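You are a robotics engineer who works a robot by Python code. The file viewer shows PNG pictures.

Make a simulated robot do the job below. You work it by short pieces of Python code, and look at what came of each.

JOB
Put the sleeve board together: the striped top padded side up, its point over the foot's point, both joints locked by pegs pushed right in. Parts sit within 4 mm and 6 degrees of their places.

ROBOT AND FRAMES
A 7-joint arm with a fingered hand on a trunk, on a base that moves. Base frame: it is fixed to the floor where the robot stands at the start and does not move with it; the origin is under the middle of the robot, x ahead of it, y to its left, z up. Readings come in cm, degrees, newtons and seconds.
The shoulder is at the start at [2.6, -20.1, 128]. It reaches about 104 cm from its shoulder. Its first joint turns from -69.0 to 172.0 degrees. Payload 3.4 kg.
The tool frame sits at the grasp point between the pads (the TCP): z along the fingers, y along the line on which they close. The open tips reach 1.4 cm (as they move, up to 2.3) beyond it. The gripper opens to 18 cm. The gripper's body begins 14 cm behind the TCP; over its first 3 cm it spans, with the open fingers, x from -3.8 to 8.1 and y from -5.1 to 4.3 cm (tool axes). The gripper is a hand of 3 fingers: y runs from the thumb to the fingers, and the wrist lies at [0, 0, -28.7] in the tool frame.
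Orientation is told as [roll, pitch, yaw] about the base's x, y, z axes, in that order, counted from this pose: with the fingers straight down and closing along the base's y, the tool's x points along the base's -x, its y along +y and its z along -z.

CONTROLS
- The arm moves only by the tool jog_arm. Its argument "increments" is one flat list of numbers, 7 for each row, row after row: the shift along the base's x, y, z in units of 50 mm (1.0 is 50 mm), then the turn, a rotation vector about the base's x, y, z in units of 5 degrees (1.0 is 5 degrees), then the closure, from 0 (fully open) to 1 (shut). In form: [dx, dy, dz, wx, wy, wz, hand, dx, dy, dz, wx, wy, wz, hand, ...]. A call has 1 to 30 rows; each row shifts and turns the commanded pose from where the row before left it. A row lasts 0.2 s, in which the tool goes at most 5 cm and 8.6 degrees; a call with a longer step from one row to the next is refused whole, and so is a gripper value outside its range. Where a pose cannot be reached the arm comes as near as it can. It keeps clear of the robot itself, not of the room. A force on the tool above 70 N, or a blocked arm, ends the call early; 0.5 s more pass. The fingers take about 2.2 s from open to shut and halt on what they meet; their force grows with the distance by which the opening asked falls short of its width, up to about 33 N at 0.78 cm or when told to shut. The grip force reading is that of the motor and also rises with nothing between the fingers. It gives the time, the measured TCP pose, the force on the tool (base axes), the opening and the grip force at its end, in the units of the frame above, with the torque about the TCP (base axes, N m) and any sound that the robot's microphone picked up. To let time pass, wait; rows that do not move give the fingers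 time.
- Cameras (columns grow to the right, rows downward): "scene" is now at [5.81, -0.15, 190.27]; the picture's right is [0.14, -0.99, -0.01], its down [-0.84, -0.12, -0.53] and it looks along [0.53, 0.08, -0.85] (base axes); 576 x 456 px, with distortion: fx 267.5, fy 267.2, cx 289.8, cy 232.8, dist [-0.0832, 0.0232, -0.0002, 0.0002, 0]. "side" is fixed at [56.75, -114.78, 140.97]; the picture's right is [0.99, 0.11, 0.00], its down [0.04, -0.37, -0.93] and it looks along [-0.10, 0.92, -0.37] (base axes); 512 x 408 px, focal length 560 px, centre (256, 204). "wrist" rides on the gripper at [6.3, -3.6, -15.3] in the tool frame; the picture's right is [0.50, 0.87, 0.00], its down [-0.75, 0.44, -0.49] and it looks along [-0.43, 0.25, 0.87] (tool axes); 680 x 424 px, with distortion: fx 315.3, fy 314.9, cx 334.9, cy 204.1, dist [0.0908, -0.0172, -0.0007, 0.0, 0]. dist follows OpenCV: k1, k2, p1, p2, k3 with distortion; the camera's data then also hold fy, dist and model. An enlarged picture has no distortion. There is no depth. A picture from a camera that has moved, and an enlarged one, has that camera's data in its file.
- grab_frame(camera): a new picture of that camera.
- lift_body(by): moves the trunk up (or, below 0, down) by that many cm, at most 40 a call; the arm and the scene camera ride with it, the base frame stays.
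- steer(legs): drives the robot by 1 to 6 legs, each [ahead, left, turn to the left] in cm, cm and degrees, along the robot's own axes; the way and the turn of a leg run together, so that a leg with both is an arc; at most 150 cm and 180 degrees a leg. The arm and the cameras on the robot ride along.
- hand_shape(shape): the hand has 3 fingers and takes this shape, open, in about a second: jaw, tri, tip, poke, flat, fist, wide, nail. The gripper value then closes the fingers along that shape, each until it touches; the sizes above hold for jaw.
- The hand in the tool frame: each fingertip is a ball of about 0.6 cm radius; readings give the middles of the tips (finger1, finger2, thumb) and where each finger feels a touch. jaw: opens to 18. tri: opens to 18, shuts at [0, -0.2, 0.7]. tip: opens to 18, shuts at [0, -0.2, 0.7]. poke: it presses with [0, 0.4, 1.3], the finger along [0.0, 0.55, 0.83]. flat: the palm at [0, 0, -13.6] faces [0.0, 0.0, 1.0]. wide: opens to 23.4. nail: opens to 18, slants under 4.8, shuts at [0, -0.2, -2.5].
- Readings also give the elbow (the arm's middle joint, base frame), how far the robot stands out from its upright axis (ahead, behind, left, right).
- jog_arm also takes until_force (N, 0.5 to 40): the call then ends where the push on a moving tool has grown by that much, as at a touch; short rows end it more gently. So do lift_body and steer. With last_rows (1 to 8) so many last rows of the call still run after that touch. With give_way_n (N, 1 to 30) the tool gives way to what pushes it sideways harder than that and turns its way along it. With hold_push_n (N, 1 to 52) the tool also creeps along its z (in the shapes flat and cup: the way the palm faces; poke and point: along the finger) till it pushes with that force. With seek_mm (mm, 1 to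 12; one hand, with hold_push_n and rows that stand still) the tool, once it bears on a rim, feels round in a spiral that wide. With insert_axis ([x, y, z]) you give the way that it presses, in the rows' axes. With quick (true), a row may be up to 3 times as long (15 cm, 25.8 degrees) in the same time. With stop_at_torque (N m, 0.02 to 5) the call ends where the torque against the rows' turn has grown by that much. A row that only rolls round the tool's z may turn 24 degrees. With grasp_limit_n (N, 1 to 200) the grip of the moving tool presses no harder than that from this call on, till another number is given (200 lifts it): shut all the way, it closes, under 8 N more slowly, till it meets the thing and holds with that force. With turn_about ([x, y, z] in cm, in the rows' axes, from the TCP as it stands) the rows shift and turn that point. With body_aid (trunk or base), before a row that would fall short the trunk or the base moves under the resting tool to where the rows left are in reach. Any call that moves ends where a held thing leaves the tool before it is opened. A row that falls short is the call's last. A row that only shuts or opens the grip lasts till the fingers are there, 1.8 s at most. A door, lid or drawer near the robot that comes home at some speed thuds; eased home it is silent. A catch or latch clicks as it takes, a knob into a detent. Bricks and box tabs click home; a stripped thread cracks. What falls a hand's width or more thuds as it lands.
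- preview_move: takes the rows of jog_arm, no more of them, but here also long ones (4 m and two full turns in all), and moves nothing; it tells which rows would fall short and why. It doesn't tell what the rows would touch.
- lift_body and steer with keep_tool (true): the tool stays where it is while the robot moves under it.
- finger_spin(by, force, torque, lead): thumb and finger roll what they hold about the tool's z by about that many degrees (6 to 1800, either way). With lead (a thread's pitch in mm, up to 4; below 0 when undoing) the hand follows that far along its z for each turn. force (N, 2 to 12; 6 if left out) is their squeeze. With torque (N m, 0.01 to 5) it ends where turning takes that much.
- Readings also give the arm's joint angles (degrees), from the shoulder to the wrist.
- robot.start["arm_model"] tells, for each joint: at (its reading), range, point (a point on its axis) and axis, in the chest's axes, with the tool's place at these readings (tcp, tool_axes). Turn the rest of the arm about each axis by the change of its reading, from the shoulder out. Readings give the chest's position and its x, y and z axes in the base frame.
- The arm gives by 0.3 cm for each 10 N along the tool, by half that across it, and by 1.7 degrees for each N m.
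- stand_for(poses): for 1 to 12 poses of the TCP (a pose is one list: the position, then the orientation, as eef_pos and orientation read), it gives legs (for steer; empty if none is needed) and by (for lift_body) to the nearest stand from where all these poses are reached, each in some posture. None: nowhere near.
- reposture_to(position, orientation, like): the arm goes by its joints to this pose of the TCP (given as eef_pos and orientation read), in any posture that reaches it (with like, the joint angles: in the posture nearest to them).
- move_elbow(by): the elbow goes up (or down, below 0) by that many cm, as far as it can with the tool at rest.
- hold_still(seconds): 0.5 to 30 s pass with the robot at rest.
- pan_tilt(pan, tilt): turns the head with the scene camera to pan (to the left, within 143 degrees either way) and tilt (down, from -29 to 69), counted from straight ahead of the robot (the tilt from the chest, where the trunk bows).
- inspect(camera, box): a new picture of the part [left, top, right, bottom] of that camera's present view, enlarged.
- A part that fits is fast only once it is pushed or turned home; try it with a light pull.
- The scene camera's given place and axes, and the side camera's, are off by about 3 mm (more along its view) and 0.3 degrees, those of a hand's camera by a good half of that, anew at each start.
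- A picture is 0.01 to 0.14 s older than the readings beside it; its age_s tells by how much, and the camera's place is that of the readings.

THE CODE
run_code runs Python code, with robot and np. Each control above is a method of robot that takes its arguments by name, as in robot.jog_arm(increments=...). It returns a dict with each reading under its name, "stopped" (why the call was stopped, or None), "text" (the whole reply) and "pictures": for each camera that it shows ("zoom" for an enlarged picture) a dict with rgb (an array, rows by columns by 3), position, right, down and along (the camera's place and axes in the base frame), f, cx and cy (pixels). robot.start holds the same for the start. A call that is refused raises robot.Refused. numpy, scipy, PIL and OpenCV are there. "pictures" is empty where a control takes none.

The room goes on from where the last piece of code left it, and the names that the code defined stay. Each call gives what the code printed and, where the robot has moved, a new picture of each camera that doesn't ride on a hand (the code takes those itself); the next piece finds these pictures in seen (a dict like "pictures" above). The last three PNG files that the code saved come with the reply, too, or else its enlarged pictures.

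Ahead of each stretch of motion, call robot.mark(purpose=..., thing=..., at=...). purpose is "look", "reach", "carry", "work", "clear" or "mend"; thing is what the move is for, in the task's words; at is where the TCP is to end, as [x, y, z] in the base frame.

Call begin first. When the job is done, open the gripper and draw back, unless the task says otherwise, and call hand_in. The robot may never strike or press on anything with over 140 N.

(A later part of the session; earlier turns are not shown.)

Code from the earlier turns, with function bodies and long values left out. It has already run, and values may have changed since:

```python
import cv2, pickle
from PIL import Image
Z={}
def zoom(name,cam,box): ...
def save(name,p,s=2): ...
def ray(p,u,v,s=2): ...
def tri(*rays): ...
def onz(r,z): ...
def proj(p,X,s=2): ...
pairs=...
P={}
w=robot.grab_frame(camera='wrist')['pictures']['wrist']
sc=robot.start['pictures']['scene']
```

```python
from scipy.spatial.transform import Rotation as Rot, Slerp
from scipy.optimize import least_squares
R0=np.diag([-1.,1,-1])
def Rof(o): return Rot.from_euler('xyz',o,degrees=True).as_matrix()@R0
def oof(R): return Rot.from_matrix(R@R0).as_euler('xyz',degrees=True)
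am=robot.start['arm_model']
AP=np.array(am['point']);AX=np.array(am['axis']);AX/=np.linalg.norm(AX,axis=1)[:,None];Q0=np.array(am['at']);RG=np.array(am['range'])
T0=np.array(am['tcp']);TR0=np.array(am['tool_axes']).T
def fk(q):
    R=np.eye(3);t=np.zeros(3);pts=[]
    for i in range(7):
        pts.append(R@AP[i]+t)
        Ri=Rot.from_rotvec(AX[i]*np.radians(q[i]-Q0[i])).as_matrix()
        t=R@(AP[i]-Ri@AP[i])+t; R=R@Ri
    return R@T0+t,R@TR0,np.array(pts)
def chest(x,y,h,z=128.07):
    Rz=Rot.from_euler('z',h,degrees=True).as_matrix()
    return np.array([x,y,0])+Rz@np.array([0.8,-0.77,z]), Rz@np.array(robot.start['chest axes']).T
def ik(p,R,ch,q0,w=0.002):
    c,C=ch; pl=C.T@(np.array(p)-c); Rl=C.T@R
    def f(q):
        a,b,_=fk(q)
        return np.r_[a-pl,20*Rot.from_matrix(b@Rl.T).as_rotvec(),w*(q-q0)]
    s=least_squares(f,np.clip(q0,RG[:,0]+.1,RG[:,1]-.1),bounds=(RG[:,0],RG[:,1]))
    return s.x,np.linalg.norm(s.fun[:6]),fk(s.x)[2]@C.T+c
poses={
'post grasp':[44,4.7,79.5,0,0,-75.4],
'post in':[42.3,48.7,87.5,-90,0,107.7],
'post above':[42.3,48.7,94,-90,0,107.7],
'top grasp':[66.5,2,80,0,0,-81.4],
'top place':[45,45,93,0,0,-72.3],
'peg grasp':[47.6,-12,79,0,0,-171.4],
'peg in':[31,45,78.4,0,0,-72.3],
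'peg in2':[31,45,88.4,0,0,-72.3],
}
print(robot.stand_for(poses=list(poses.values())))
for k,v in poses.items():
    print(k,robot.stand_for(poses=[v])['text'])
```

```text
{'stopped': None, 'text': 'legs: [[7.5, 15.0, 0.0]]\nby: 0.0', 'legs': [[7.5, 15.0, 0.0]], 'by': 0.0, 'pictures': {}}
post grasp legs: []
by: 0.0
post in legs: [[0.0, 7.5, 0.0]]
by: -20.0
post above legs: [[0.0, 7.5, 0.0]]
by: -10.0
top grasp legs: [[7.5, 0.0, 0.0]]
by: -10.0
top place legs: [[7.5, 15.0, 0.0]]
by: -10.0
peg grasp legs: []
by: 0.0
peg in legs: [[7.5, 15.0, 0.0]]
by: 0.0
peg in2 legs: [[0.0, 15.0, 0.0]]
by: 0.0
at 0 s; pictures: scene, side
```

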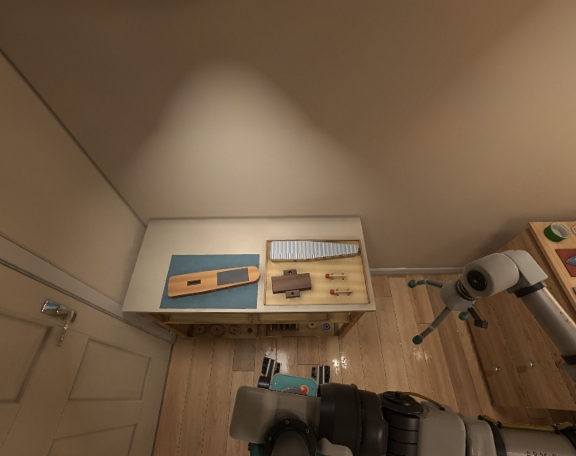

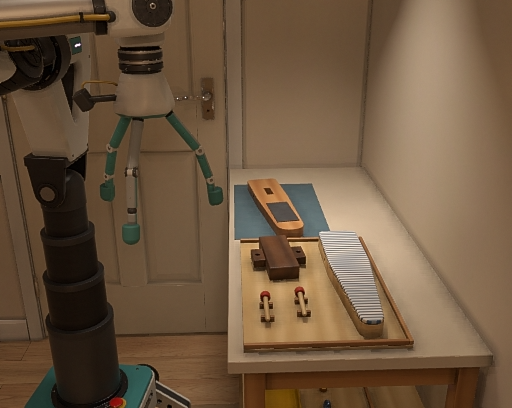

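```python
rng=np.random.default_rng(0)
def sols(v,ch,n=10):
    out=[]
    for i in range(n):
        q0=Q0+rng.normal(0,1,7)*np.array([30,30,40,20,60,40,120])
        q,e,pts=ik(v[:3],Rof(v[3:]),ch,q0)
        if e<0.1: out.append((q,pts))
    return out
for st in [(-2,25,8.6,116),(-6,30,0,116)]:
    ch=chest(*st); print('stand',st)
    for k,v in poses.items():
        s=sols(v,ch,6)
        print(' ',k)
        for q,pts in s[:4]: print('     ',np.round(q),'elbow',np.round(pts[3]),'wrist',np.round(pts[5]))
```

```text
stand (-2, 25, 8.6, 116)
  post grasp
      [-42. 140.  14. 134.  92. -39.  63.] elbow [ 30. -15. 136.] wrist [ 44.   5. 108.]
      [  51.   63.  -52.  113. -105.   97. -144.] elbow [ 24. -25. 105.] wrist [ 44.   5. 108.]
  post in
      [ 20.  10. -76. 124. 119.  78.  62.] elbow [17.  4. 80.] wrist [15. 40. 87.]
      [ -30.  -23.  -32.  106. -134.  -12.  -79.] elbow [-14.  20.  85.] wrist [15. 40. 87.]
      [ -15.   -8.  -50.  103.  -97.  -37. -103.] elbow [-6. 12. 79.] wrist [15. 40. 88.]
  post above
  top grasp
      [  65.   42.  -51.   63. -116.   99. -168.] elbow [ 35. -14. 105.] wrist [ 66.   2. 109.]
      [  64.   42.  -49.   63. -118.  100. -168.] elbow [ 35. -14. 104.] wrist [ 66.   2. 109.]
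  top place
      [  76.    2.  -60.   79. -112.  115. -122.] elbow [ 41.  12. 108.] wrist [ 45.  45. 122.]
  peg grasp
      [-33. 133.  -4. 121. 108. -36. 124.] elbow [ 25. -20. 136.] wrist [ 48. -12. 108.]
      [-41. 110.  15.  99. -78.  61. -74.] elbow [ 21. -28. 125.] wrist [ 48. -12. 108.]
      [-50. 104.  31.  99. -84.  68. -73.] elbow [ 19. -29. 121.] wrist [ 48. -12. 108.]
      [-52. 100.  36. 121.  86. -71. 129.] elbow [ 18. -30. 119.] wrist [ 48. -12. 108.]
  peg in
      [  59.    3.  -70.   99. -121.  110. -105.] elbow [37. 11. 97.] wrist [ 31.  45. 107.]
      [  97.    4. -109.  120.   86.  -71.  106.] elbow [ 42.  12. 119.] wrist [ 31.  45. 107.]
      [ 123.  -11. -128.  119.  105.  -39.  103.] elbow [ 34.  20. 134.] wrist [ 31.  45. 107.]
      [  54.    2.  -64.   99. -127.  115. -109.] elbow [35. 12. 94.] wrist [ 31.  45. 107.]
  peg in2
      [100.   7. -95. 121.  96. -82. 105.] elbow [ 42.  10. 122.] wrist [ 31.  45. 117.]
stand (-6, 30, 0, 116)
  post grasp
  post in
      [ -27.  -21.  -27.  113. -164.    5.  -46.] elbow [-18.  25.  84.] wrist [15. 40. 88.]
      [  9.  10. -62. 125. 125.  57.  54.] elbow [ 4.  6. 78.] wrist [15. 40. 87.]
  post above
      [ 38.  13. -80. 130. 137.  84.  63.] elbow [20.  5. 86.] wrist [15. 40. 94.]
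  top grasp
      [  69.   22.  -31.   40. -143.  101.  172.] elbow [ 31.  -3. 105.] wrist [ 67.   2. 109.]
      [  68.   22.  -30.   40. -143.  101.  172.] elbow [ 31.  -3. 105.] wrist [ 66.   2. 109.]
  top place
  peg grasp
      [-52. 127.  25. 104. 106. -53. 115.] elbow [ 18. -20. 128.] wrist [ 48. -12. 108.]
      [  37.   49.  -14.   84. -128.  111.  -94.] elbow [ 14. -19.  97.] wrist [ 48. -12. 108.]
      [-54. 125.  29. 104. 104. -56. 116.] elbow [ 17. -21. 127.] wrist [ 48. -12. 108.]
      [-55. 128.  20.  83. -59.  54. -91.] elbow [ 19. -20. 127.] wrist [ 48. -12. 108.]
  peg in
      [  80.    5.  -91.   95. -102.   89. -108.] elbow [ 34.   9. 108.] wrist [ 31.  45. 107.]
  peg in2
at 0 s; pictures: none, as the robot has not moved
```

```python
def skew(a): return np.array([[0,-a[2],a[1]],[a[2],0,-a[0]],[-a[1],a[0],0]])
KK=[skew(a) for a in AX]; KK2=[k@k for k in KK]
def fkj(q):
    R=np.eye(3);t=np.zeros(3);pts=np.zeros((7,3));ax=np.zeros((7,3))
    for i in range(7):
        pts[i]=R@AP[i]+t; ax[i]=R@AX[i]
        a=np.radians(q[i]-Q0[i]); Ri=np.eye(3)+np.sin(a)*KK[i]+(1-np.cos(a))*KK2[i]
        t=R@(AP[i]-Ri@AP[i])+t; R=R@Ri
    p=R@T0+t
    J=np.vstack([np.cross(ax,p-pts).T,20*ax.T])
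    return p,R@TR0,pts,J
MID=RG.mean(1);HALF=(RG[:,1]-RG[:,0])/2
def ik2(p,R,ch,q,it=150):
    c,C=ch; pl=C.T@(np.array(p)-c); Rl=C.T@R; q=np.array(q,float)
    for k in range(it):
        a,b,pts,J=fkj(q)
        e=np.r_[pl-a,20*Rot.from_matrix(Rl@b.T).as_rotvec()]
        Ji=J.T@np.linalg.inv(J@J.T+1.0*np.eye(6))
        g=-((q-MID)/HALF)**5/HALF*30*(k<it-8)
        dq=Ji@e+(np.eye(7)-Ji@J)@np.clip(g,-.1,.1)
        dq*=min(1,0.2/np.abs(dq).max())
        q=np.clip(q+np.degrees(dq),RG[:,0],RG[:,1])
    return q,np.linalg.norm(e),pts@C.T+c
seed={'post grasp':[51,63,-52,113,75,-97,36],'post in':[20,10,-76,124,-61,-78,-118],'post above':[20,10,-76,124,-61,-78,-118],'top grasp':[65,42,-51,63,64,-99,12],'top place':[76,2,-60,79,68,-100,58],'peg grasp':[30,60,-20,90,60,-90,129],'peg in':[60,20,-70,110,70,-90,80],'peg in2':[60,20,-70,110,70,-90,80]}
for st in [(-4,35,8.6,128),(-4,35,8.6,118),(-4,40,0,122),(-2,35,20,124)]:
    ch=chest(*st); print('stand',st)
    for k,v in poses.items():
        q,e,pts=ik2(v[:3],Rof(v[3:]),ch,seed[k])
        print('  %-11s'%k,np.round(q),'e %.2f'%e,'elbow',np.round(pts[3]),'margin',np.round(np.min(HALF-np.abs(q-MID))))
```

```text
stand (-4, 35, 8.6, 128)
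  post grasp  [ 47.  73. -74. 120.  66. -74.  42.] e 0.00 elbow [ 18. -19. 119.] margin 24.0
  post in     [  3.  20. -67.  97. -87. -58. -77.] e 0.00 elbow [ 6.  6. 91.] margin 43.0
  post above  [  3.  20. -66. 107. -81. -58. -89.] e 0.00 elbow [ 5.  6. 91.] margin 37.0
  top grasp   [ 69.  47. -82.  68.  79. -77.  21.] e 0.00 elbow [ 32.  -6. 118.] margin 38.0
  top place   [  92.   23. -101.  111.   87.  -80.   80.] e 0.00 elbow [ 40.   9. 128.] margin 33.0
  peg grasp   [ 30.  78. -52. 101.  75. -71. 111.] e 0.00 elbow [ 14. -20. 120.] margin 43.0
  peg in      [  69.   22. -105.  123.   60.  -83.   96.] e 0.00 elbow [ 37.   9. 113.] margin 21.0
  peg in2     [  86.   22. -105.  130.   75.  -80.  102.] e 0.00 elbow [ 40.  10. 124.] margin 14.0
stand (-4, 35, 8.6, 118)
  post grasp  [ 64.  78. -77. 127.  77. -82.  43.] e 0.00 elbow [ 17. -20. 114.] margin 17.0
  post in     [  3.  19. -66. 112. -77. -59. -96.] e 0.00 elbow [ 6.  6. 81.] margin 32.0
  post above  [   6.   17.  -67.  121.  -70.  -63. -109.] e 0.00 elbow [ 7.  8. 81.] margin 23.0
  top grasp   [ 81.  52. -89.  75.  86. -82.  24.] e 0.00 elbow [ 32.  -9. 114.] margin 33.0
  top place   [105.  23. -99. 112. 100. -82.  78.] e 0.00 elbow [ 39.   9. 126.] margin 32.0
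  peg grasp   [ 39.  85. -51. 108.  82. -80. 112.] e 0.00 elbow [ 13. -21. 115.] margin 35.0
  peg in      [  86.   22. -105.  130.   75.  -80.  102.] e 0.00 elbow [ 40.  10. 114.] margin 14.0
  peg in2     [ 103.   21. -102.  133.   93.  -77.  101.] e 0.00 elbow [ 39.  10. 125.] margin 11.0
stand (-4, 40, 0, 122)
  post grasp  [ 66.  69. -83. 117.  75. -80.  34.] e 0.00 elbow [ 14. -15. 115.] margin 27.0
  post in     [  4.  24. -68. 109. -81. -51. -86.] e 0.00 elbow [ 2.  7. 86.] margin 35.0
  post above  [   6.   23.  -69.  118.  -72.  -55. -100.] e 0.00 elbow [ 3.  7. 86.] margin 26.0
  top grasp   [ 78.  38. -86.  58.  83. -81.  12.] e 0.00 elbow [ 30.  -1. 115.] margin 34.0
  top place   [ 100.   20. -100.  112.   95.  -80.   73.] e 0.00 elbow [ 36.  10. 127.] margin 32.0
  peg grasp   [ 62.  72. -75.  94.  80. -78. 103.] e 0.00 elbow [ 12. -16. 116.] margin 37.0
  peg in      [  79.   21. -106.  129.   68.  -81.   94.] e 0.00 elbow [ 35.   9. 114.] margin 15.0
  peg in2     [  97.   21. -104.  134.   85.  -78.   96.] e 0.00 elbow [ 36.   9. 125.] margin 10.0
stand (-2, 35, 20, 124)
  post grasp  [ 18.  96. -51. 133.  70. -61.  50.] e 0.00 elbow [ 22. -19. 126.] margin 11.0
  post in     [ -5.  22. -59. 107. -87. -63. -84.] e 0.00 elbow [ 9.  5. 87.] margin 37.0
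  post above  [ -6.  21. -58. 117. -82. -63. -96.] e 0.00 elbow [ 9.  6. 87.] margin 27.0
  top grasp   [ 63.  70. -76.  87.  81. -77.  29.] e 0.00 elbow [ 33. -11. 117.] margin 38.0
  top place   [  97.   37. -101.  123.   90.  -81.   88.] e 0.00 elbow [ 45.   9. 127.] margin 21.0
  peg grasp   [-36.  61.  32. 112.  65. -91. 106.] e 0.00 elbow [ 11. -18. 108.] margin 24.0
  peg in      [  72.   33. -104.  134.   61.  -84.  108.] e 0.00 elbow [ 44.  11. 112.] margin 10.0
  peg in2     [  91.   32. -104.  141.   79.  -81.  112.] e 0.00 elbow [ 46.  12. 123.] margin 3.0
at 0 s; pictures: none, as the robot has not moved
```

```python
LOG=[]
def show(r,keys=('stopped','clock','eef_pos','orientation','ft_force','torque','finger_gap','finger_force','fingertips','joint angles','elbow')):
    global last
    last=r; LOG.append({k:v for k,v in r.items() if k!='pictures'})
    print(r['text'])
robot.mark(purpose='reach',thing='post of the sleeve board',at=[44,4.7,92])
r=robot.steer(legs=[[-1.5,33.2,8.6]]); show(r)
r=robot.hand_shape(shape='wide'); show(r)
```

```text
clock: 2.4
eef_pos: [34.68, -1.39, 109.1]
orientation: [0.4, 0.2, 8.2]
ft_force: [-0.3, 0.8, -0.6]
torque: [-0.03, -0.03, 0.02]
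finger_gap: 17.99
finger_force: 0.0
shape: jaw
fingertips: [[8.24, 4.81, 0.78], [-8.31, 4.87, 0.65], [0.02, -9.49, 0.67]]
joint angles: [22.0, 101.5, -12.0, 119.8, -76.0, 92.6, 116.9]
elbow: [7.45, -23.84, 135.93]
trunk travel left (down, up): [-38.7, 15.5]
robot x, y, heading: [-4.12, 32.76, 8.4]
stands out: [42.5, 26.3, 25.9, 66.5]
chest position: [-2.96, 32.2, 128.11]
chest axes: [[0.9892, 0.1451, -0.0207], [-0.145, 0.9894, 0.0062], [0.0214, -0.0031, 0.9998]]
head pan, tilt: [8.1, 57.8]
clock: 3.3
eef_pos: [34.52, -1.16, 109.36]
orientation: [0.0, 0.1, 8.3]
ft_force: [0.1, -0.6, 0.1]
torque: [0.02, 0.0, -0.01]
finger_gap: 23.38
finger_force: 0.1
shape: wide
fingertips: [[10.77, 6.2, -0.92], [-10.84, 6.23, -0.86], [-0.01, -12.41, -0.89]]
joint angles: [20.9, 101.2, -10.4, 120.1, -76.1, 93.1, 117.6]
elbow: [7.42, -23.76, 135.69]
trunk travel left (down, up): [-38.7, 15.5]
robot x, y, heading: [-4.12, 32.77, 8.4]
stands out: [44.9, 26.3, 25.9, 66.5]
chest position: [-2.99, 32.24, 128.11]
chest axes: [[0.9892, 0.145, -0.0205], [-0.145, 0.9894, 0.0058], [0.0212, -0.0028, 0.9998]]
head pan, tilt: [8.1, 57.8]
at 3 s; pictures: scene, side
```

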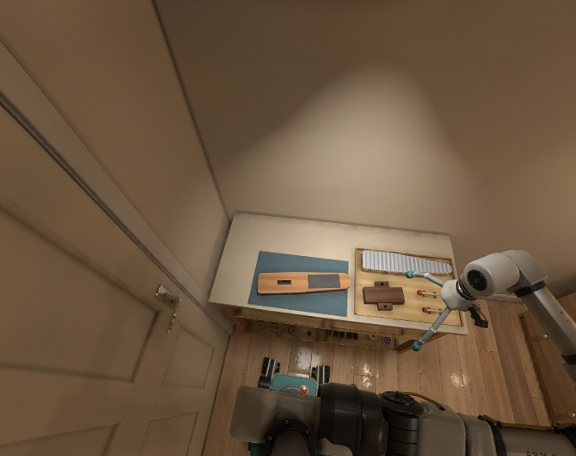

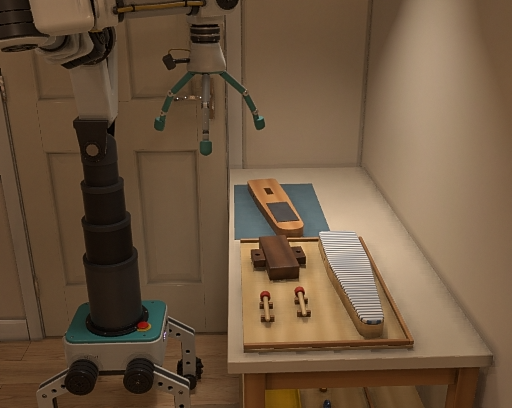

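```python
w=robot.grab_frame(camera='wrist')['pictures']['wrist']; Z['w1']=w
def zoom_at(name,cam,X,half,base=None):
    b=base if base is not None else robot.grab_frame(camera=cam)['pictures'][cam]
    u,v=proj(b,X,1)[0]; H,W=b['rgb'].shape[:2]
    hy=half*H/W
    box=[max(0,u-half),max(0,v-hy),min(W,u+half),min(H,v+hy)]
    return zoom(name,cam,[int(round(x)) for x in box])
def over(name,pts,s=2,fn=None):
    p=Z[name]; im=cv2.resize(p['rgb'],None,fx=s,fy=s,interpolation=cv2.INTER_CUBIC)
    for X in pts:
        u,v=proj(p,X,s)[0]
        if abs(u)<5000 and abs(v)<5000: cv2.drawMarker(im,(int(round(u)),int(round(v))),(0,255,0),cv2.MARKER_CROSS,9,1)
    Image.fromarray(im).save((fn or name)+'.png')
zoom_at('w1_post','wrist',[49,6,79],80,w)
zoom_at('s1_post','scene',[49,6,79],32)
zoom_at('s1_mort','scene',[43,49,79],32)
good=[v for k,v in P.items() if not k.startswith('mat')]
for n in ('w1_post','s1_post','s1_mort'): over(n,good)
```

```text
at 3 s; pictures: w1_post.png, s1_post.png, s1_mort.png
```

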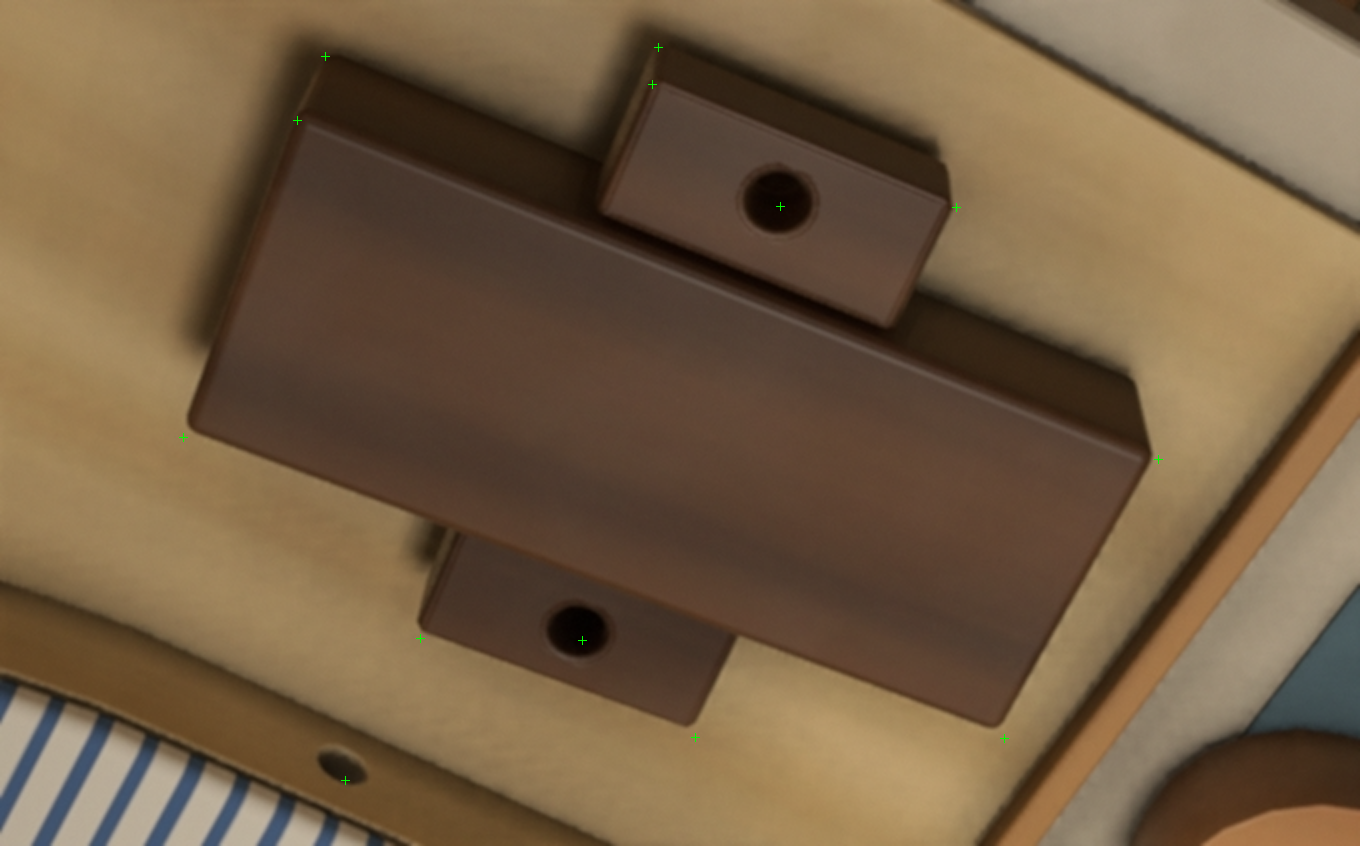

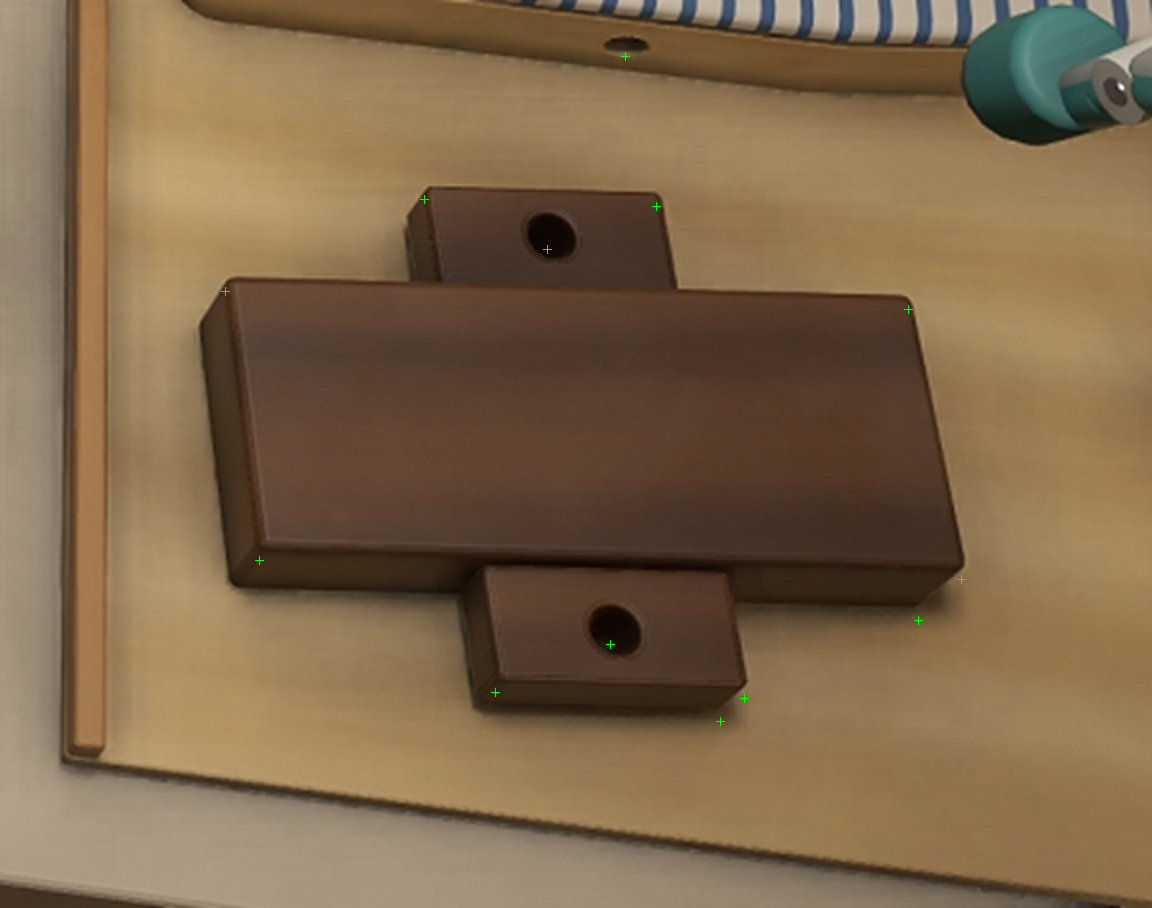

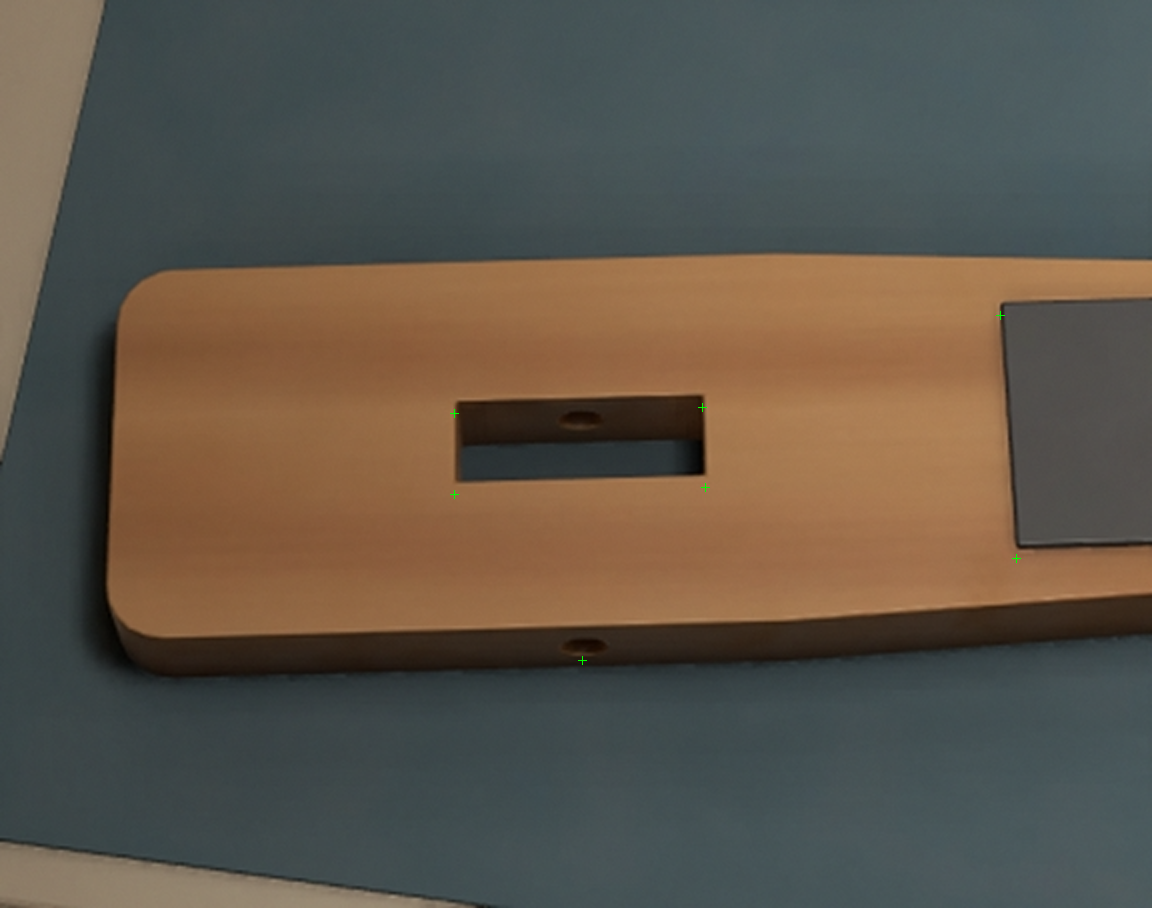

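```python
def tips(r):
    R=Rof(r['orientation']); return np.array(r['eef_pos'])+np.array(r['fingertips'])@R.T
tp=tips(last); print(tp)
ims=[]
for cam,half in (('scene',12),('side',20)):
    row=[]
    for i in range(3):
        p=zoom_at('t',cam,tp[i]+[0,0,0.8],half)
        im=cv2.resize(p['rgb'],None,fx=1,fy=1); 
        u,v=proj(p,tp[i],1)[0]; d=(tp[i]-p['position'])@p['along']
        im=np.ascontiguousarray(im); cv2.circle(im,(int(u),int(v)),int(0.6*p['f']/d),(255,0,0),1)
        row.append(cv2.resize(im,(512,408)))
    ims.append(np.hstack(row))
Image.fromarray(np.vstack(ims)).save('tips.png')
over('w1',list(tp))
```

```text
[[ 22.97   3.42 110.3 ]
 [ 44.35   6.57 110.2 ]
 [ 36.32 -13.44 110.25]]
at 3 s; pictures: tips.png, w1.png
```

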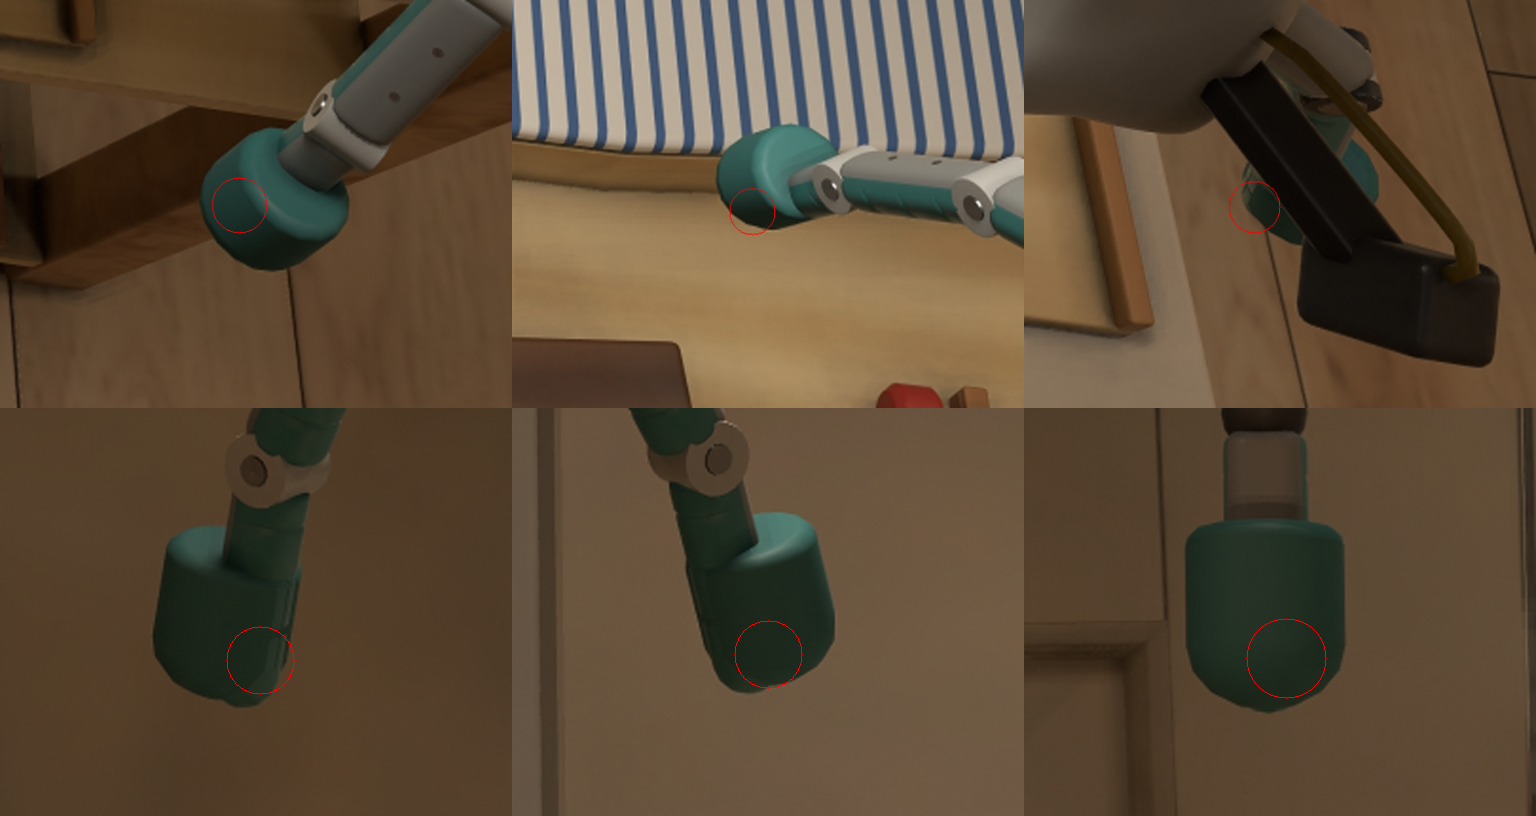

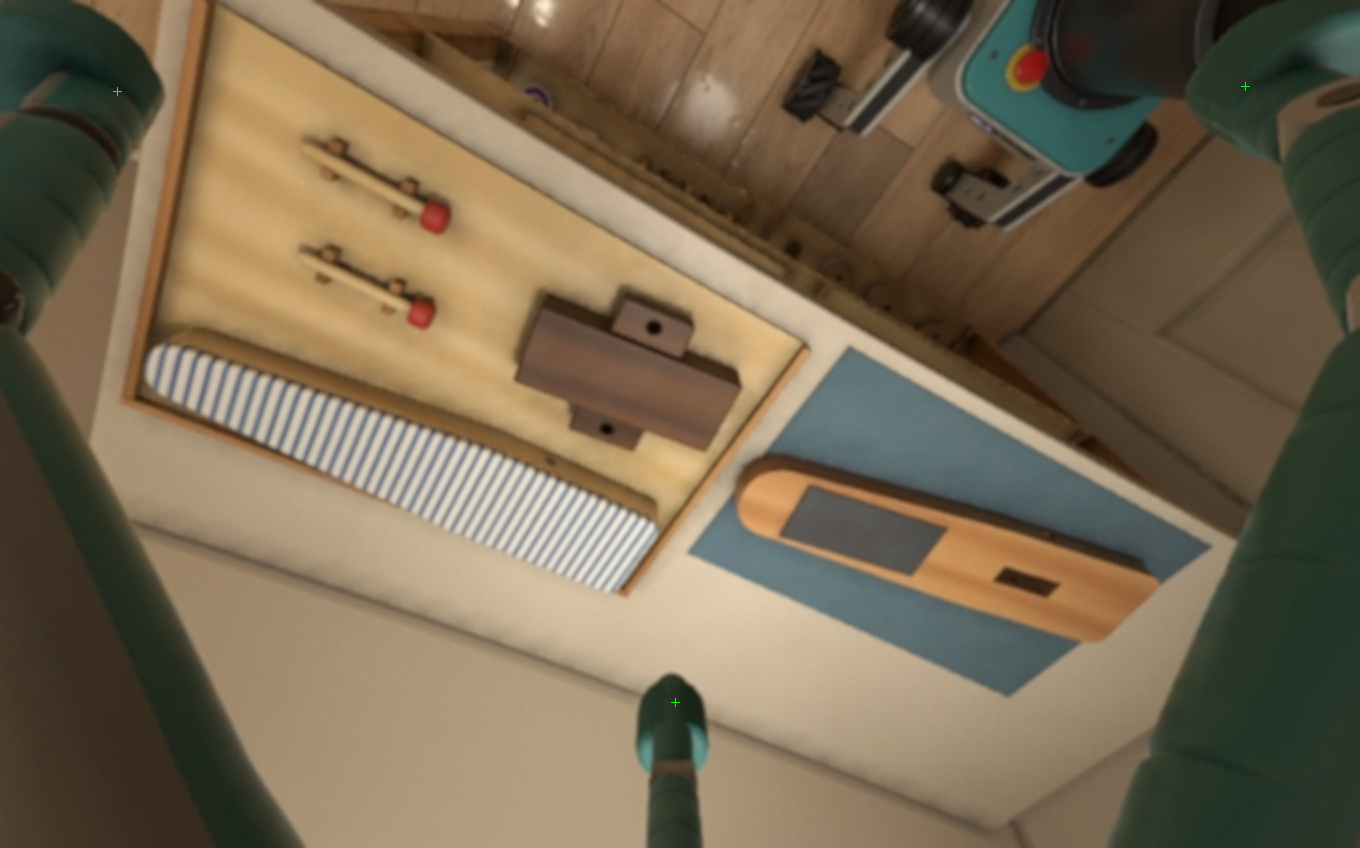

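```python
zoom_at('w1_foot','wrist',[45,41,79],85,w)
zoom_at('w1_peg','wrist',[52,-15,78],60,w)
zoom_at('s1_foot2','scene',[48,31,79],32)
for n in ('w1_foot','w1_peg','s1_foot2'): save(n,Z[n])
```

```text
at 3 s; pictures: w1_foot.png, w1_peg.png, s1_foot2.png
```

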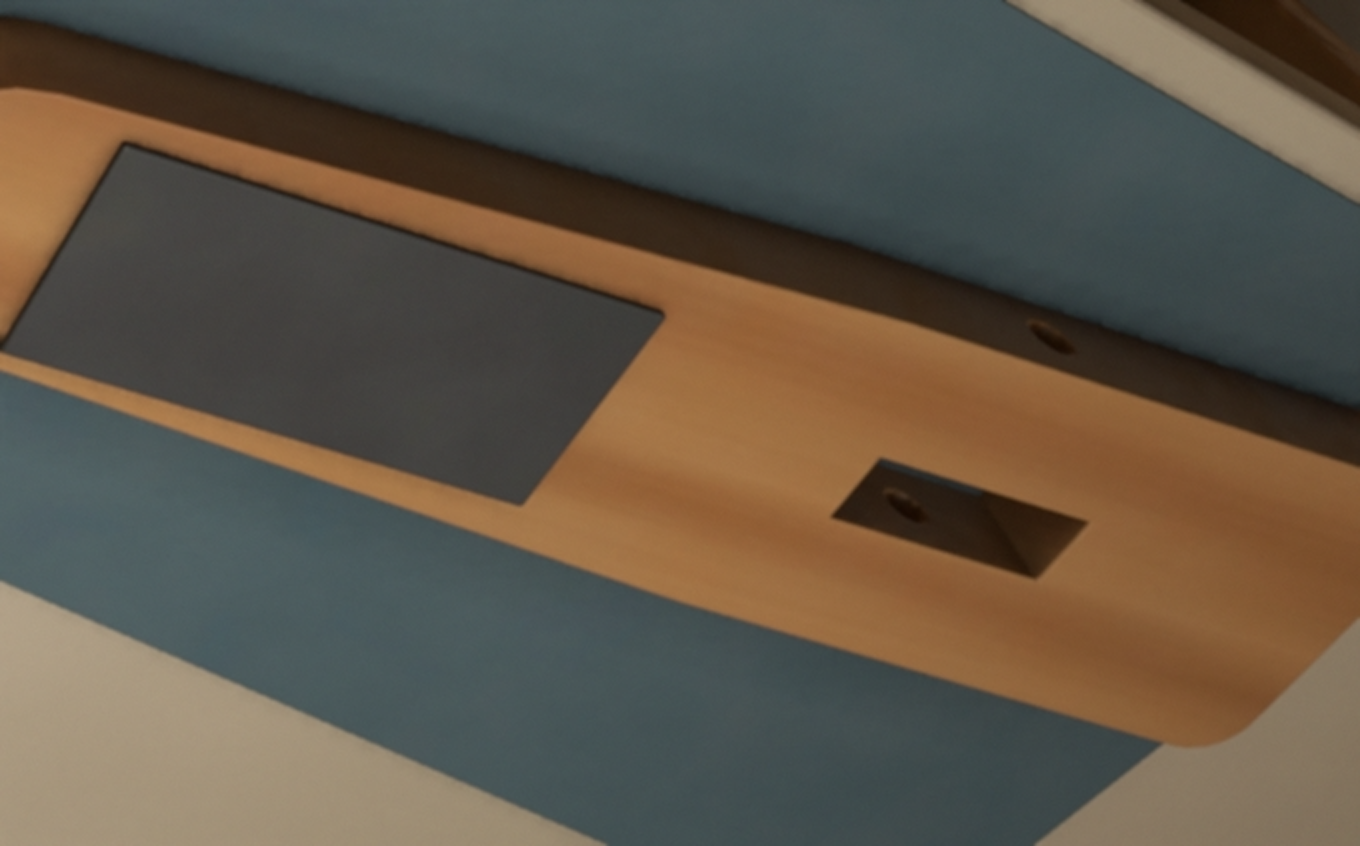

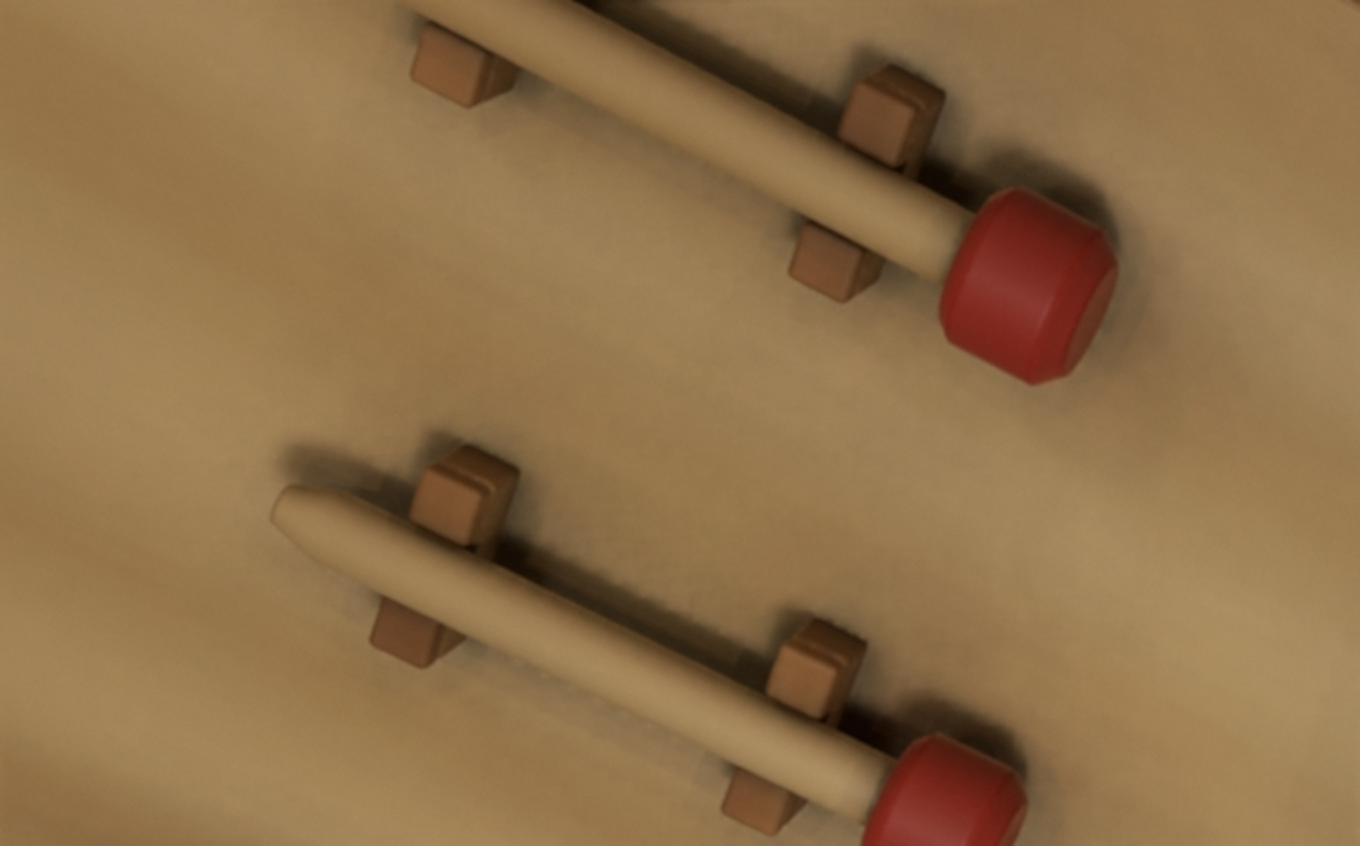

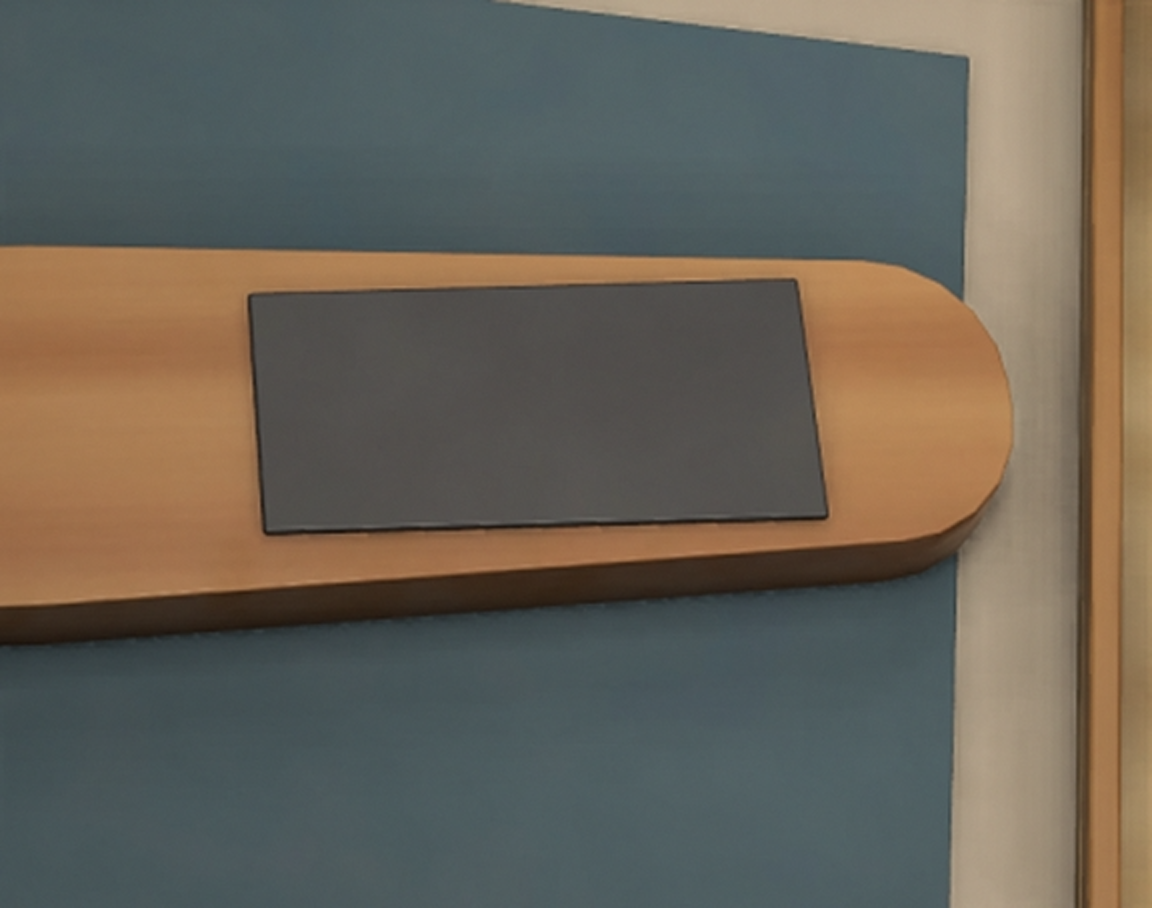

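```python
OBS=[]
for k,(a,b) in pairs.items():
    if k.startswith('mat') or 'bot' in k or k.startswith('post') or k.startswith('ten'): continue
    OBS+= [(k,)+a,(k,)+b]
OBS+=[('hole near','w1_post',778,201),('hole far','w1_post',579,631),('top hole','w1_post',342,765),
('hole near','s1_post',614,630),('hole far','s1_post',551,235),('top hole','s1_post',626,45),
('mort NL','s1_mort',456,482),('mort FL','s1_mort',457,402),('mort FR','s1_mort',704,394),('mort NR','s1_mort',706,474),('foot hole','s1_mort',584,647),
('plate FL','s1_mort',1002,303),('plate NL','s1_mort',1017,545),
('plate FL','s1_foot2',248,295),('plate NL','s1_foot2',264,532),('plate FR','s1_foot2',797,279),('plate NR','s1_foot2',829,515),
('mort NL','w1_foot',1089,522),('mort FL','w1_foot',1037,579),('mort FR','w1_foot',831,517),('mort NR','w1_foot',880,458),('foot hole','w1_foot',1052,337),
('plate NL','w1_foot',665,316),('plate FL','w1_foot',523,506),('plate NR','w1_foot',123,144),
('pegN head','w1_peg',1028,285),('pegF tip','w1_peg',282,503),
('in hole','s_mort',636,354),('in hole','s1_mort',580,421),('in hole','w1_foot',906,506)]
def grp(n): return {'s':'scene','d':'side','w':'wrist'}[n[0]]
CAL={'scene':np.zeros(6),'side':np.zeros(6),'wrist':np.zeros(6),'odo':np.zeros(3)}
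def fix(name,cal=None,p=None):
    cal=cal or CAL; p=dict(p if p is not None else Z[name]); e=cal[grp(name)]
    M=np.array([p['right'],p['down'],p['along']]).T
    U,_,Vt=np.linalg.svd(M); M=U@Vt
    pos=np.array(p['position'])+M@e[:3]; M=M@Rot.from_rotvec(np.radians(e[3:])).as_matrix()
    if name.startswith('s_') or name.startswith('w0'):
        o=cal['odo']; Rz=Rot.from_euler('z',o[2],degrees=True).as_matrix(); pos=Rz@pos+[o[0],o[1],0]; M=Rz@M
    p['position']=pos; p['right'],p['down'],p['along']=M.T
    return p
def bundle(verbose=True):
    global CAL,PB
    names=sorted({o[0] for o in OBS}); views=sorted({o[1] for o in OBS})
    X0=[tri(*[ray(o[1],o[2],o[3]) for o in OBS if o[0]==n])[0] for n in names]
    sig=np.r_[.3,.3,.5,.3,.3,.3, .3,.3,.5,.3,.3,.3, .17,.17,.25,.17,.17,.17, .2,.2,.15]
    def un(x): return {'scene':x[:6],'side':x[6:12],'wrist':x[12:18],'odo':x[18:21]},dict(zip(names,x[21:].reshape(-1,3)))
    def f(x):
        cal,pt=un(x); V={v:fix(v,cal) for v in views}; res=[]
        for n,v,a,b in OBS:
            p=V[v]; d=(pt[n]-p['position'])@p['along']
            res+=list((proj(p,pt[n])[0]-[a,b])/2/p['f']*d/0.035)
        # level constraints
        for g in (['mort NL','mort FL','mort FR','mort NR'],['plate NL','plate FL','plate FR','plate NR'],['hole near','hole far'],['pegN head','pegF head','pegN tip','pegF tip'],['foot hole','in hole']):
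            zs=np.array([pt[k][2] for k in g]); res+=list((zs-zs.mean())/0.02)
        return np.r_[res,x[:21]/sig]
    s=least_squares(f,np.r_[np.zeros(21),np.ravel(X0)],loss='soft_l1')
    CAL,PB=un(s.x)
    cov=np.linalg.inv(s.jac.T@s.jac); sd=np.sqrt(np.diag(cov))[21:].reshape(-1,3)
    if verbose:
        print(CAL); print('rms',np.sqrt(np.mean(s.fun**2)))
        for n,d in zip(names,sd): print('%-10s'%n,PB[n],d)
        rr=s.fun[:2*len(OBS)].reshape(-1,2)
        print([(o[:2],np.round(r,1)) for o,r in zip(OBS,rr) if np.abs(r).max()>2])
bundle()
```

```text
{'scene': array([-0.05,  0.11,  0.24, -0.03, -0.02,  0.29]), 'side': array([0.01, 0.14, 0.13, 0.05, 0.1 , 0.31]), 'wrist': array([-0.02,  0.05, -0.18, -0.14,  0.26, -0.03]), 'odo': array([-0.02, -0.06,  0.03])}
rms 0.4217429241252638
foot hole  [38.52 47.72 77.59] [0.29 0.25 0.33]
hole far   [53.87  7.41 79.37] [0.26 0.2  0.29]
hole near  [44.17  4.94 79.37] [0.24 0.19 0.29]
in hole    [44.09 49.5  77.58] [0.3  0.25 0.33]
mort FL    [43.16 52.36 79.06] [0.3  0.26 0.33]
mort FR    [45.   46.56 79.08] [0.29 0.25 0.33]
mort NL    [41.18 51.74 79.06] [0.3  0.26 0.33]
mort NR    [43.03 45.93 79.08] [0.29 0.24 0.33]
pegF head  [54.77 -9.39 78.15] [0.25 0.2  0.29]
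pegF tip   [ 56.09 -18.31  78.15] [0.24 0.2  0.29]
pegN head  [ 47.57 -11.98  78.15] [0.23 0.19 0.29]
pegN tip   [ 48.9  -20.86  78.15] [0.23 0.2  0.29]
plate FL   [49.28 40.07 79.34] [0.29 0.24 0.31]
plate FR   [53.5  26.77 79.33] [0.28 0.22 0.31]
plate NL   [43.28 38.16 79.33] [0.28 0.23 0.31]
plate NR   [47.5  24.86 79.34] [0.27 0.21 0.31]
top hole   [60.18  5.79 78.39] [0.27 0.2  0.3 ]
[]
at 3 s; pictures: none, as the robot has not moved
```

```python
def unit(a): return np.array([np.cos(np.radians(a)),np.sin(np.radians(a)),0])
def path_rows(p0,R0_,wps,hand0):
    # wps: list of (pos,R,hand,nrows)
    rows=[];p=np.array(p0,float);R=R0_;h=hand0
    for p1,R1,h1,n in wps:
        p1=np.array(p1,float); rv=np.degrees(Rot.from_matrix(R1@R.T).as_rotvec())
        for i in range(n): rows.append(list((p1-p)/n/5)+list(rv/n/5)+[h+(h1-h)*(i+1)/n])
        p,R,h=p1,R1,h1
    return rows
def flat(rows): return [float(x) for r in rows for x in r]
post_c=(PB['hole near']+PB['hole far'])/2; post_a=14.4
g=post_c-4.8*unit(post_a); print(g)
Rg=Rof([0,0,post_a-90])
rows=path_rows(last['eef_pos'],Rof(last['orientation']),[([g[0],g[1],90],Rg,0.05,12)],0)
print(robot.preview_move(increments=flat(rows))['text'])
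def chest_now(): return np.array(last['chest position']),np.array(last['chest axes']).T
print(ik2([g[0],g[1],90],Rg,chest_now(),seed['post grasp']))
```

```text
[44.37  4.98 79.37]
would fall short: row 12 (row 12: joint 2, 7 at its end (1 is at the shoulder); short by 1.9 cm and 7.0 degrees; another posture of the arm reaches the last pose; with body_aid the robot looks for a place from which the rows are in reach)
fingertips at the last pose, as now bent (base frame): [[47.7, 17.2, 90.9], [53.0, -3.7, 91.0], [32.3, 2.1, 91.0]]
(array([ 68.89,  75.53, -81.7 , 127.72,  77.52, -82.95,  46.5 ]), np.float64(3.80044675988732e-14), array([[  0.54,  20.78, 128.13],
       [  1.63,  13.37, 128.13],
       [  5.89,   2.69, 127.04],
       [ 18.72, -20.98, 123.76],
       [ 26.91, -12.73, 121.68],
       [ 44.37,   4.98, 118.72],
       [ 44.37,   4.98, 113.22]]))
at 3 s; pictures: scene, side
```

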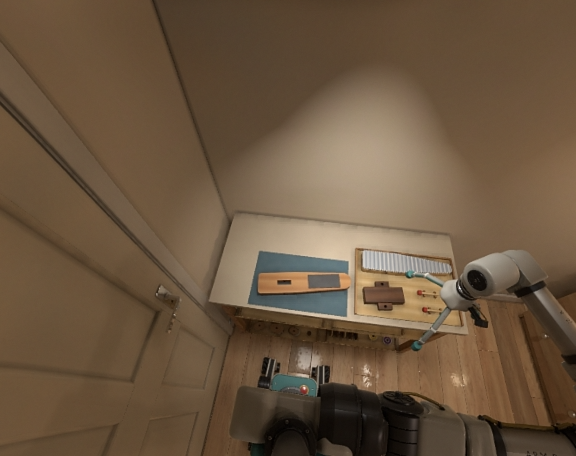

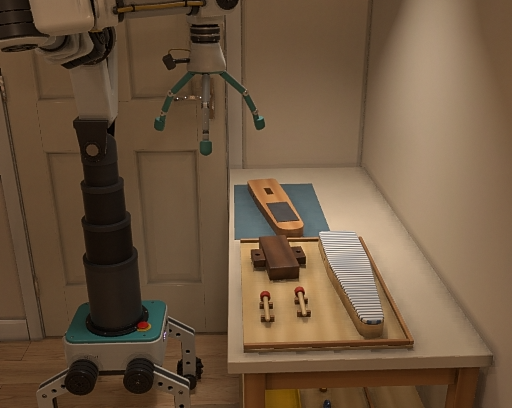

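```python
ch=chest_now(); qs=np.array(last['joint angles'])
for zt in (100,):
  for sd in ([69,75,-82,128,78,-83,46],[20,110,-40,130,78,-50,60],[-40,135,10,130,90,-40,63]):
    q,e,pts=ik([g[0],g[1],zt],Rg,ch,np.array(sd,float),w=0.01)
    print(zt,np.round(q),e,pts[3])
    for t in np.linspace(0,1,7):
        p,R,pp,_=fkj(qs+(q-qs)*t); p=ch[1]@p+ch[0]; R=ch[1]@R
        tz=(p+np.array(last['fingertips'])@R.T)[:,2].min()
        print('   ',np.round(p),'zdir',R[:,2],'lowest tip',round(tz))
```

```text
100 [ 78.  77. -75. 130.  89. -94.  47.] 0.006432695217424556 [ 18.61 -21.27 126.33]
    [ 34.  -0. 110.] zdir [-0. -0. -1.] lowest tip 110
    [ 38.  19. 119.] zdir [ 0.13  0.68 -0.72] lowest tip 111
    [ 47.  24. 135.] zdir [ 0.37  0.91 -0.16] lowest tip 123
    [ 59.  17. 141.] zdir [0.72 0.69 0.09] lowest tip 128
    [ 67.   9. 130.] zdir [ 0.9   0.38 -0.21] lowest tip 118
    [ 62.   7. 111.] zdir [ 0.64  0.19 -0.74] lowest tip 104
    [ 44.   5. 100.] zdir [ 0.  0. -1.] lowest tip 101
100 [-26. 130.  11. 129. 108. -53.  41.] 0.05044851698733699 [ 19.82 -13.31 149.31]
    [ 34.  -0. 110.] zdir [-0. -0. -1.] lowest tip 110
    [ 34.  16. 117.] zdir [-0.02  0.54 -0.84] lowest tip 111
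    [ 41.  26. 128.] zdir [ 0.13  0.86 -0.5 ] lowest tip 118
    [ 53.  26. 133.] zdir [ 0.45  0.84 -0.29] lowest tip 122
    [ 62.  19. 127.] zdir [ 0.69  0.58 -0.43] lowest tip 116
    [ 60.  10. 112.] zdir [ 0.56  0.25 -0.79] lowest tip 105
    [ 44.   5. 100.] zdir [ 0.  0. -1.] lowest tip 101
100 [-26. 129.  12. 129. 107. -54.  41.] 0.021616260606976884 [ 19.77 -13.88 148.62]
    [ 34.  -0. 110.] zdir [-0. -0. -1.] lowest tip 110
    [ 35.  16. 117.] zdir [-0.01  0.54 -0.84] lowest tip 111
    [ 41.  26. 128.] zdir [ 0.14  0.86 -0.49] lowest tip 118
    [ 53.  26. 133.] zdir [ 0.46  0.84 -0.29] lowest tip 122
    [ 63.  19. 127.] zdir [ 0.7   0.58 -0.42] lowest tip 116
    [ 61.  10. 112.] zdir [ 0.56  0.25 -0.79] lowest tip 105
    [ 44.   5. 100.] zdir [ 0. -0. -1.] lowest tip 101
at 3 s; pictures: none, as the robot has not moved
```

```python
robot.mark(purpose='reach',thing='post of the sleeve board',at=[g[0],g[1],78.8])
try:
    r=robot.reposture_to(position=[g[0],g[1],94],orientation=[0,0,post_a-90],like=[60,80,-72,129,78,-82,47]); show(r)
except robot.Refused as e: print('refused',e)
```

```text
clock: 8.9
eef_pos: [44.33, 4.98, 94.0]
orientation: [0.1, 0.0, -75.6]
ft_force: [-0.5, -0.3, 0.3]
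torque: [0.01, -0.01, -0.02]
finger_gap: 23.38
finger_force: 0.0
shape: wide
fingertips: [[10.69, 6.21, -1.02], [-10.82, 6.16, -0.98], [0.03, -12.5, -0.91]]
joint angles: [61.9, 75.0, -67.1, 129.8, 80.6, -90.5, 47.2]
elbow: [18.45, -21.28, 123.35]
trunk travel left (down, up): [-38.7, 15.5]
robot x, y, heading: [-4.12, 32.76, 8.4]
stands out: [52.1, 26.2, 25.9, 64.8]
chest position: [-3.03, 32.29, 128.36]
chest axes: [[0.9892, 0.1451, -0.0202], [-0.145, 0.9894, 0.0054], [0.0208, -0.0024, 0.9998]]
head pan, tilt: [8.1, 57.8]
at 9 s; pictures: scene, side
```

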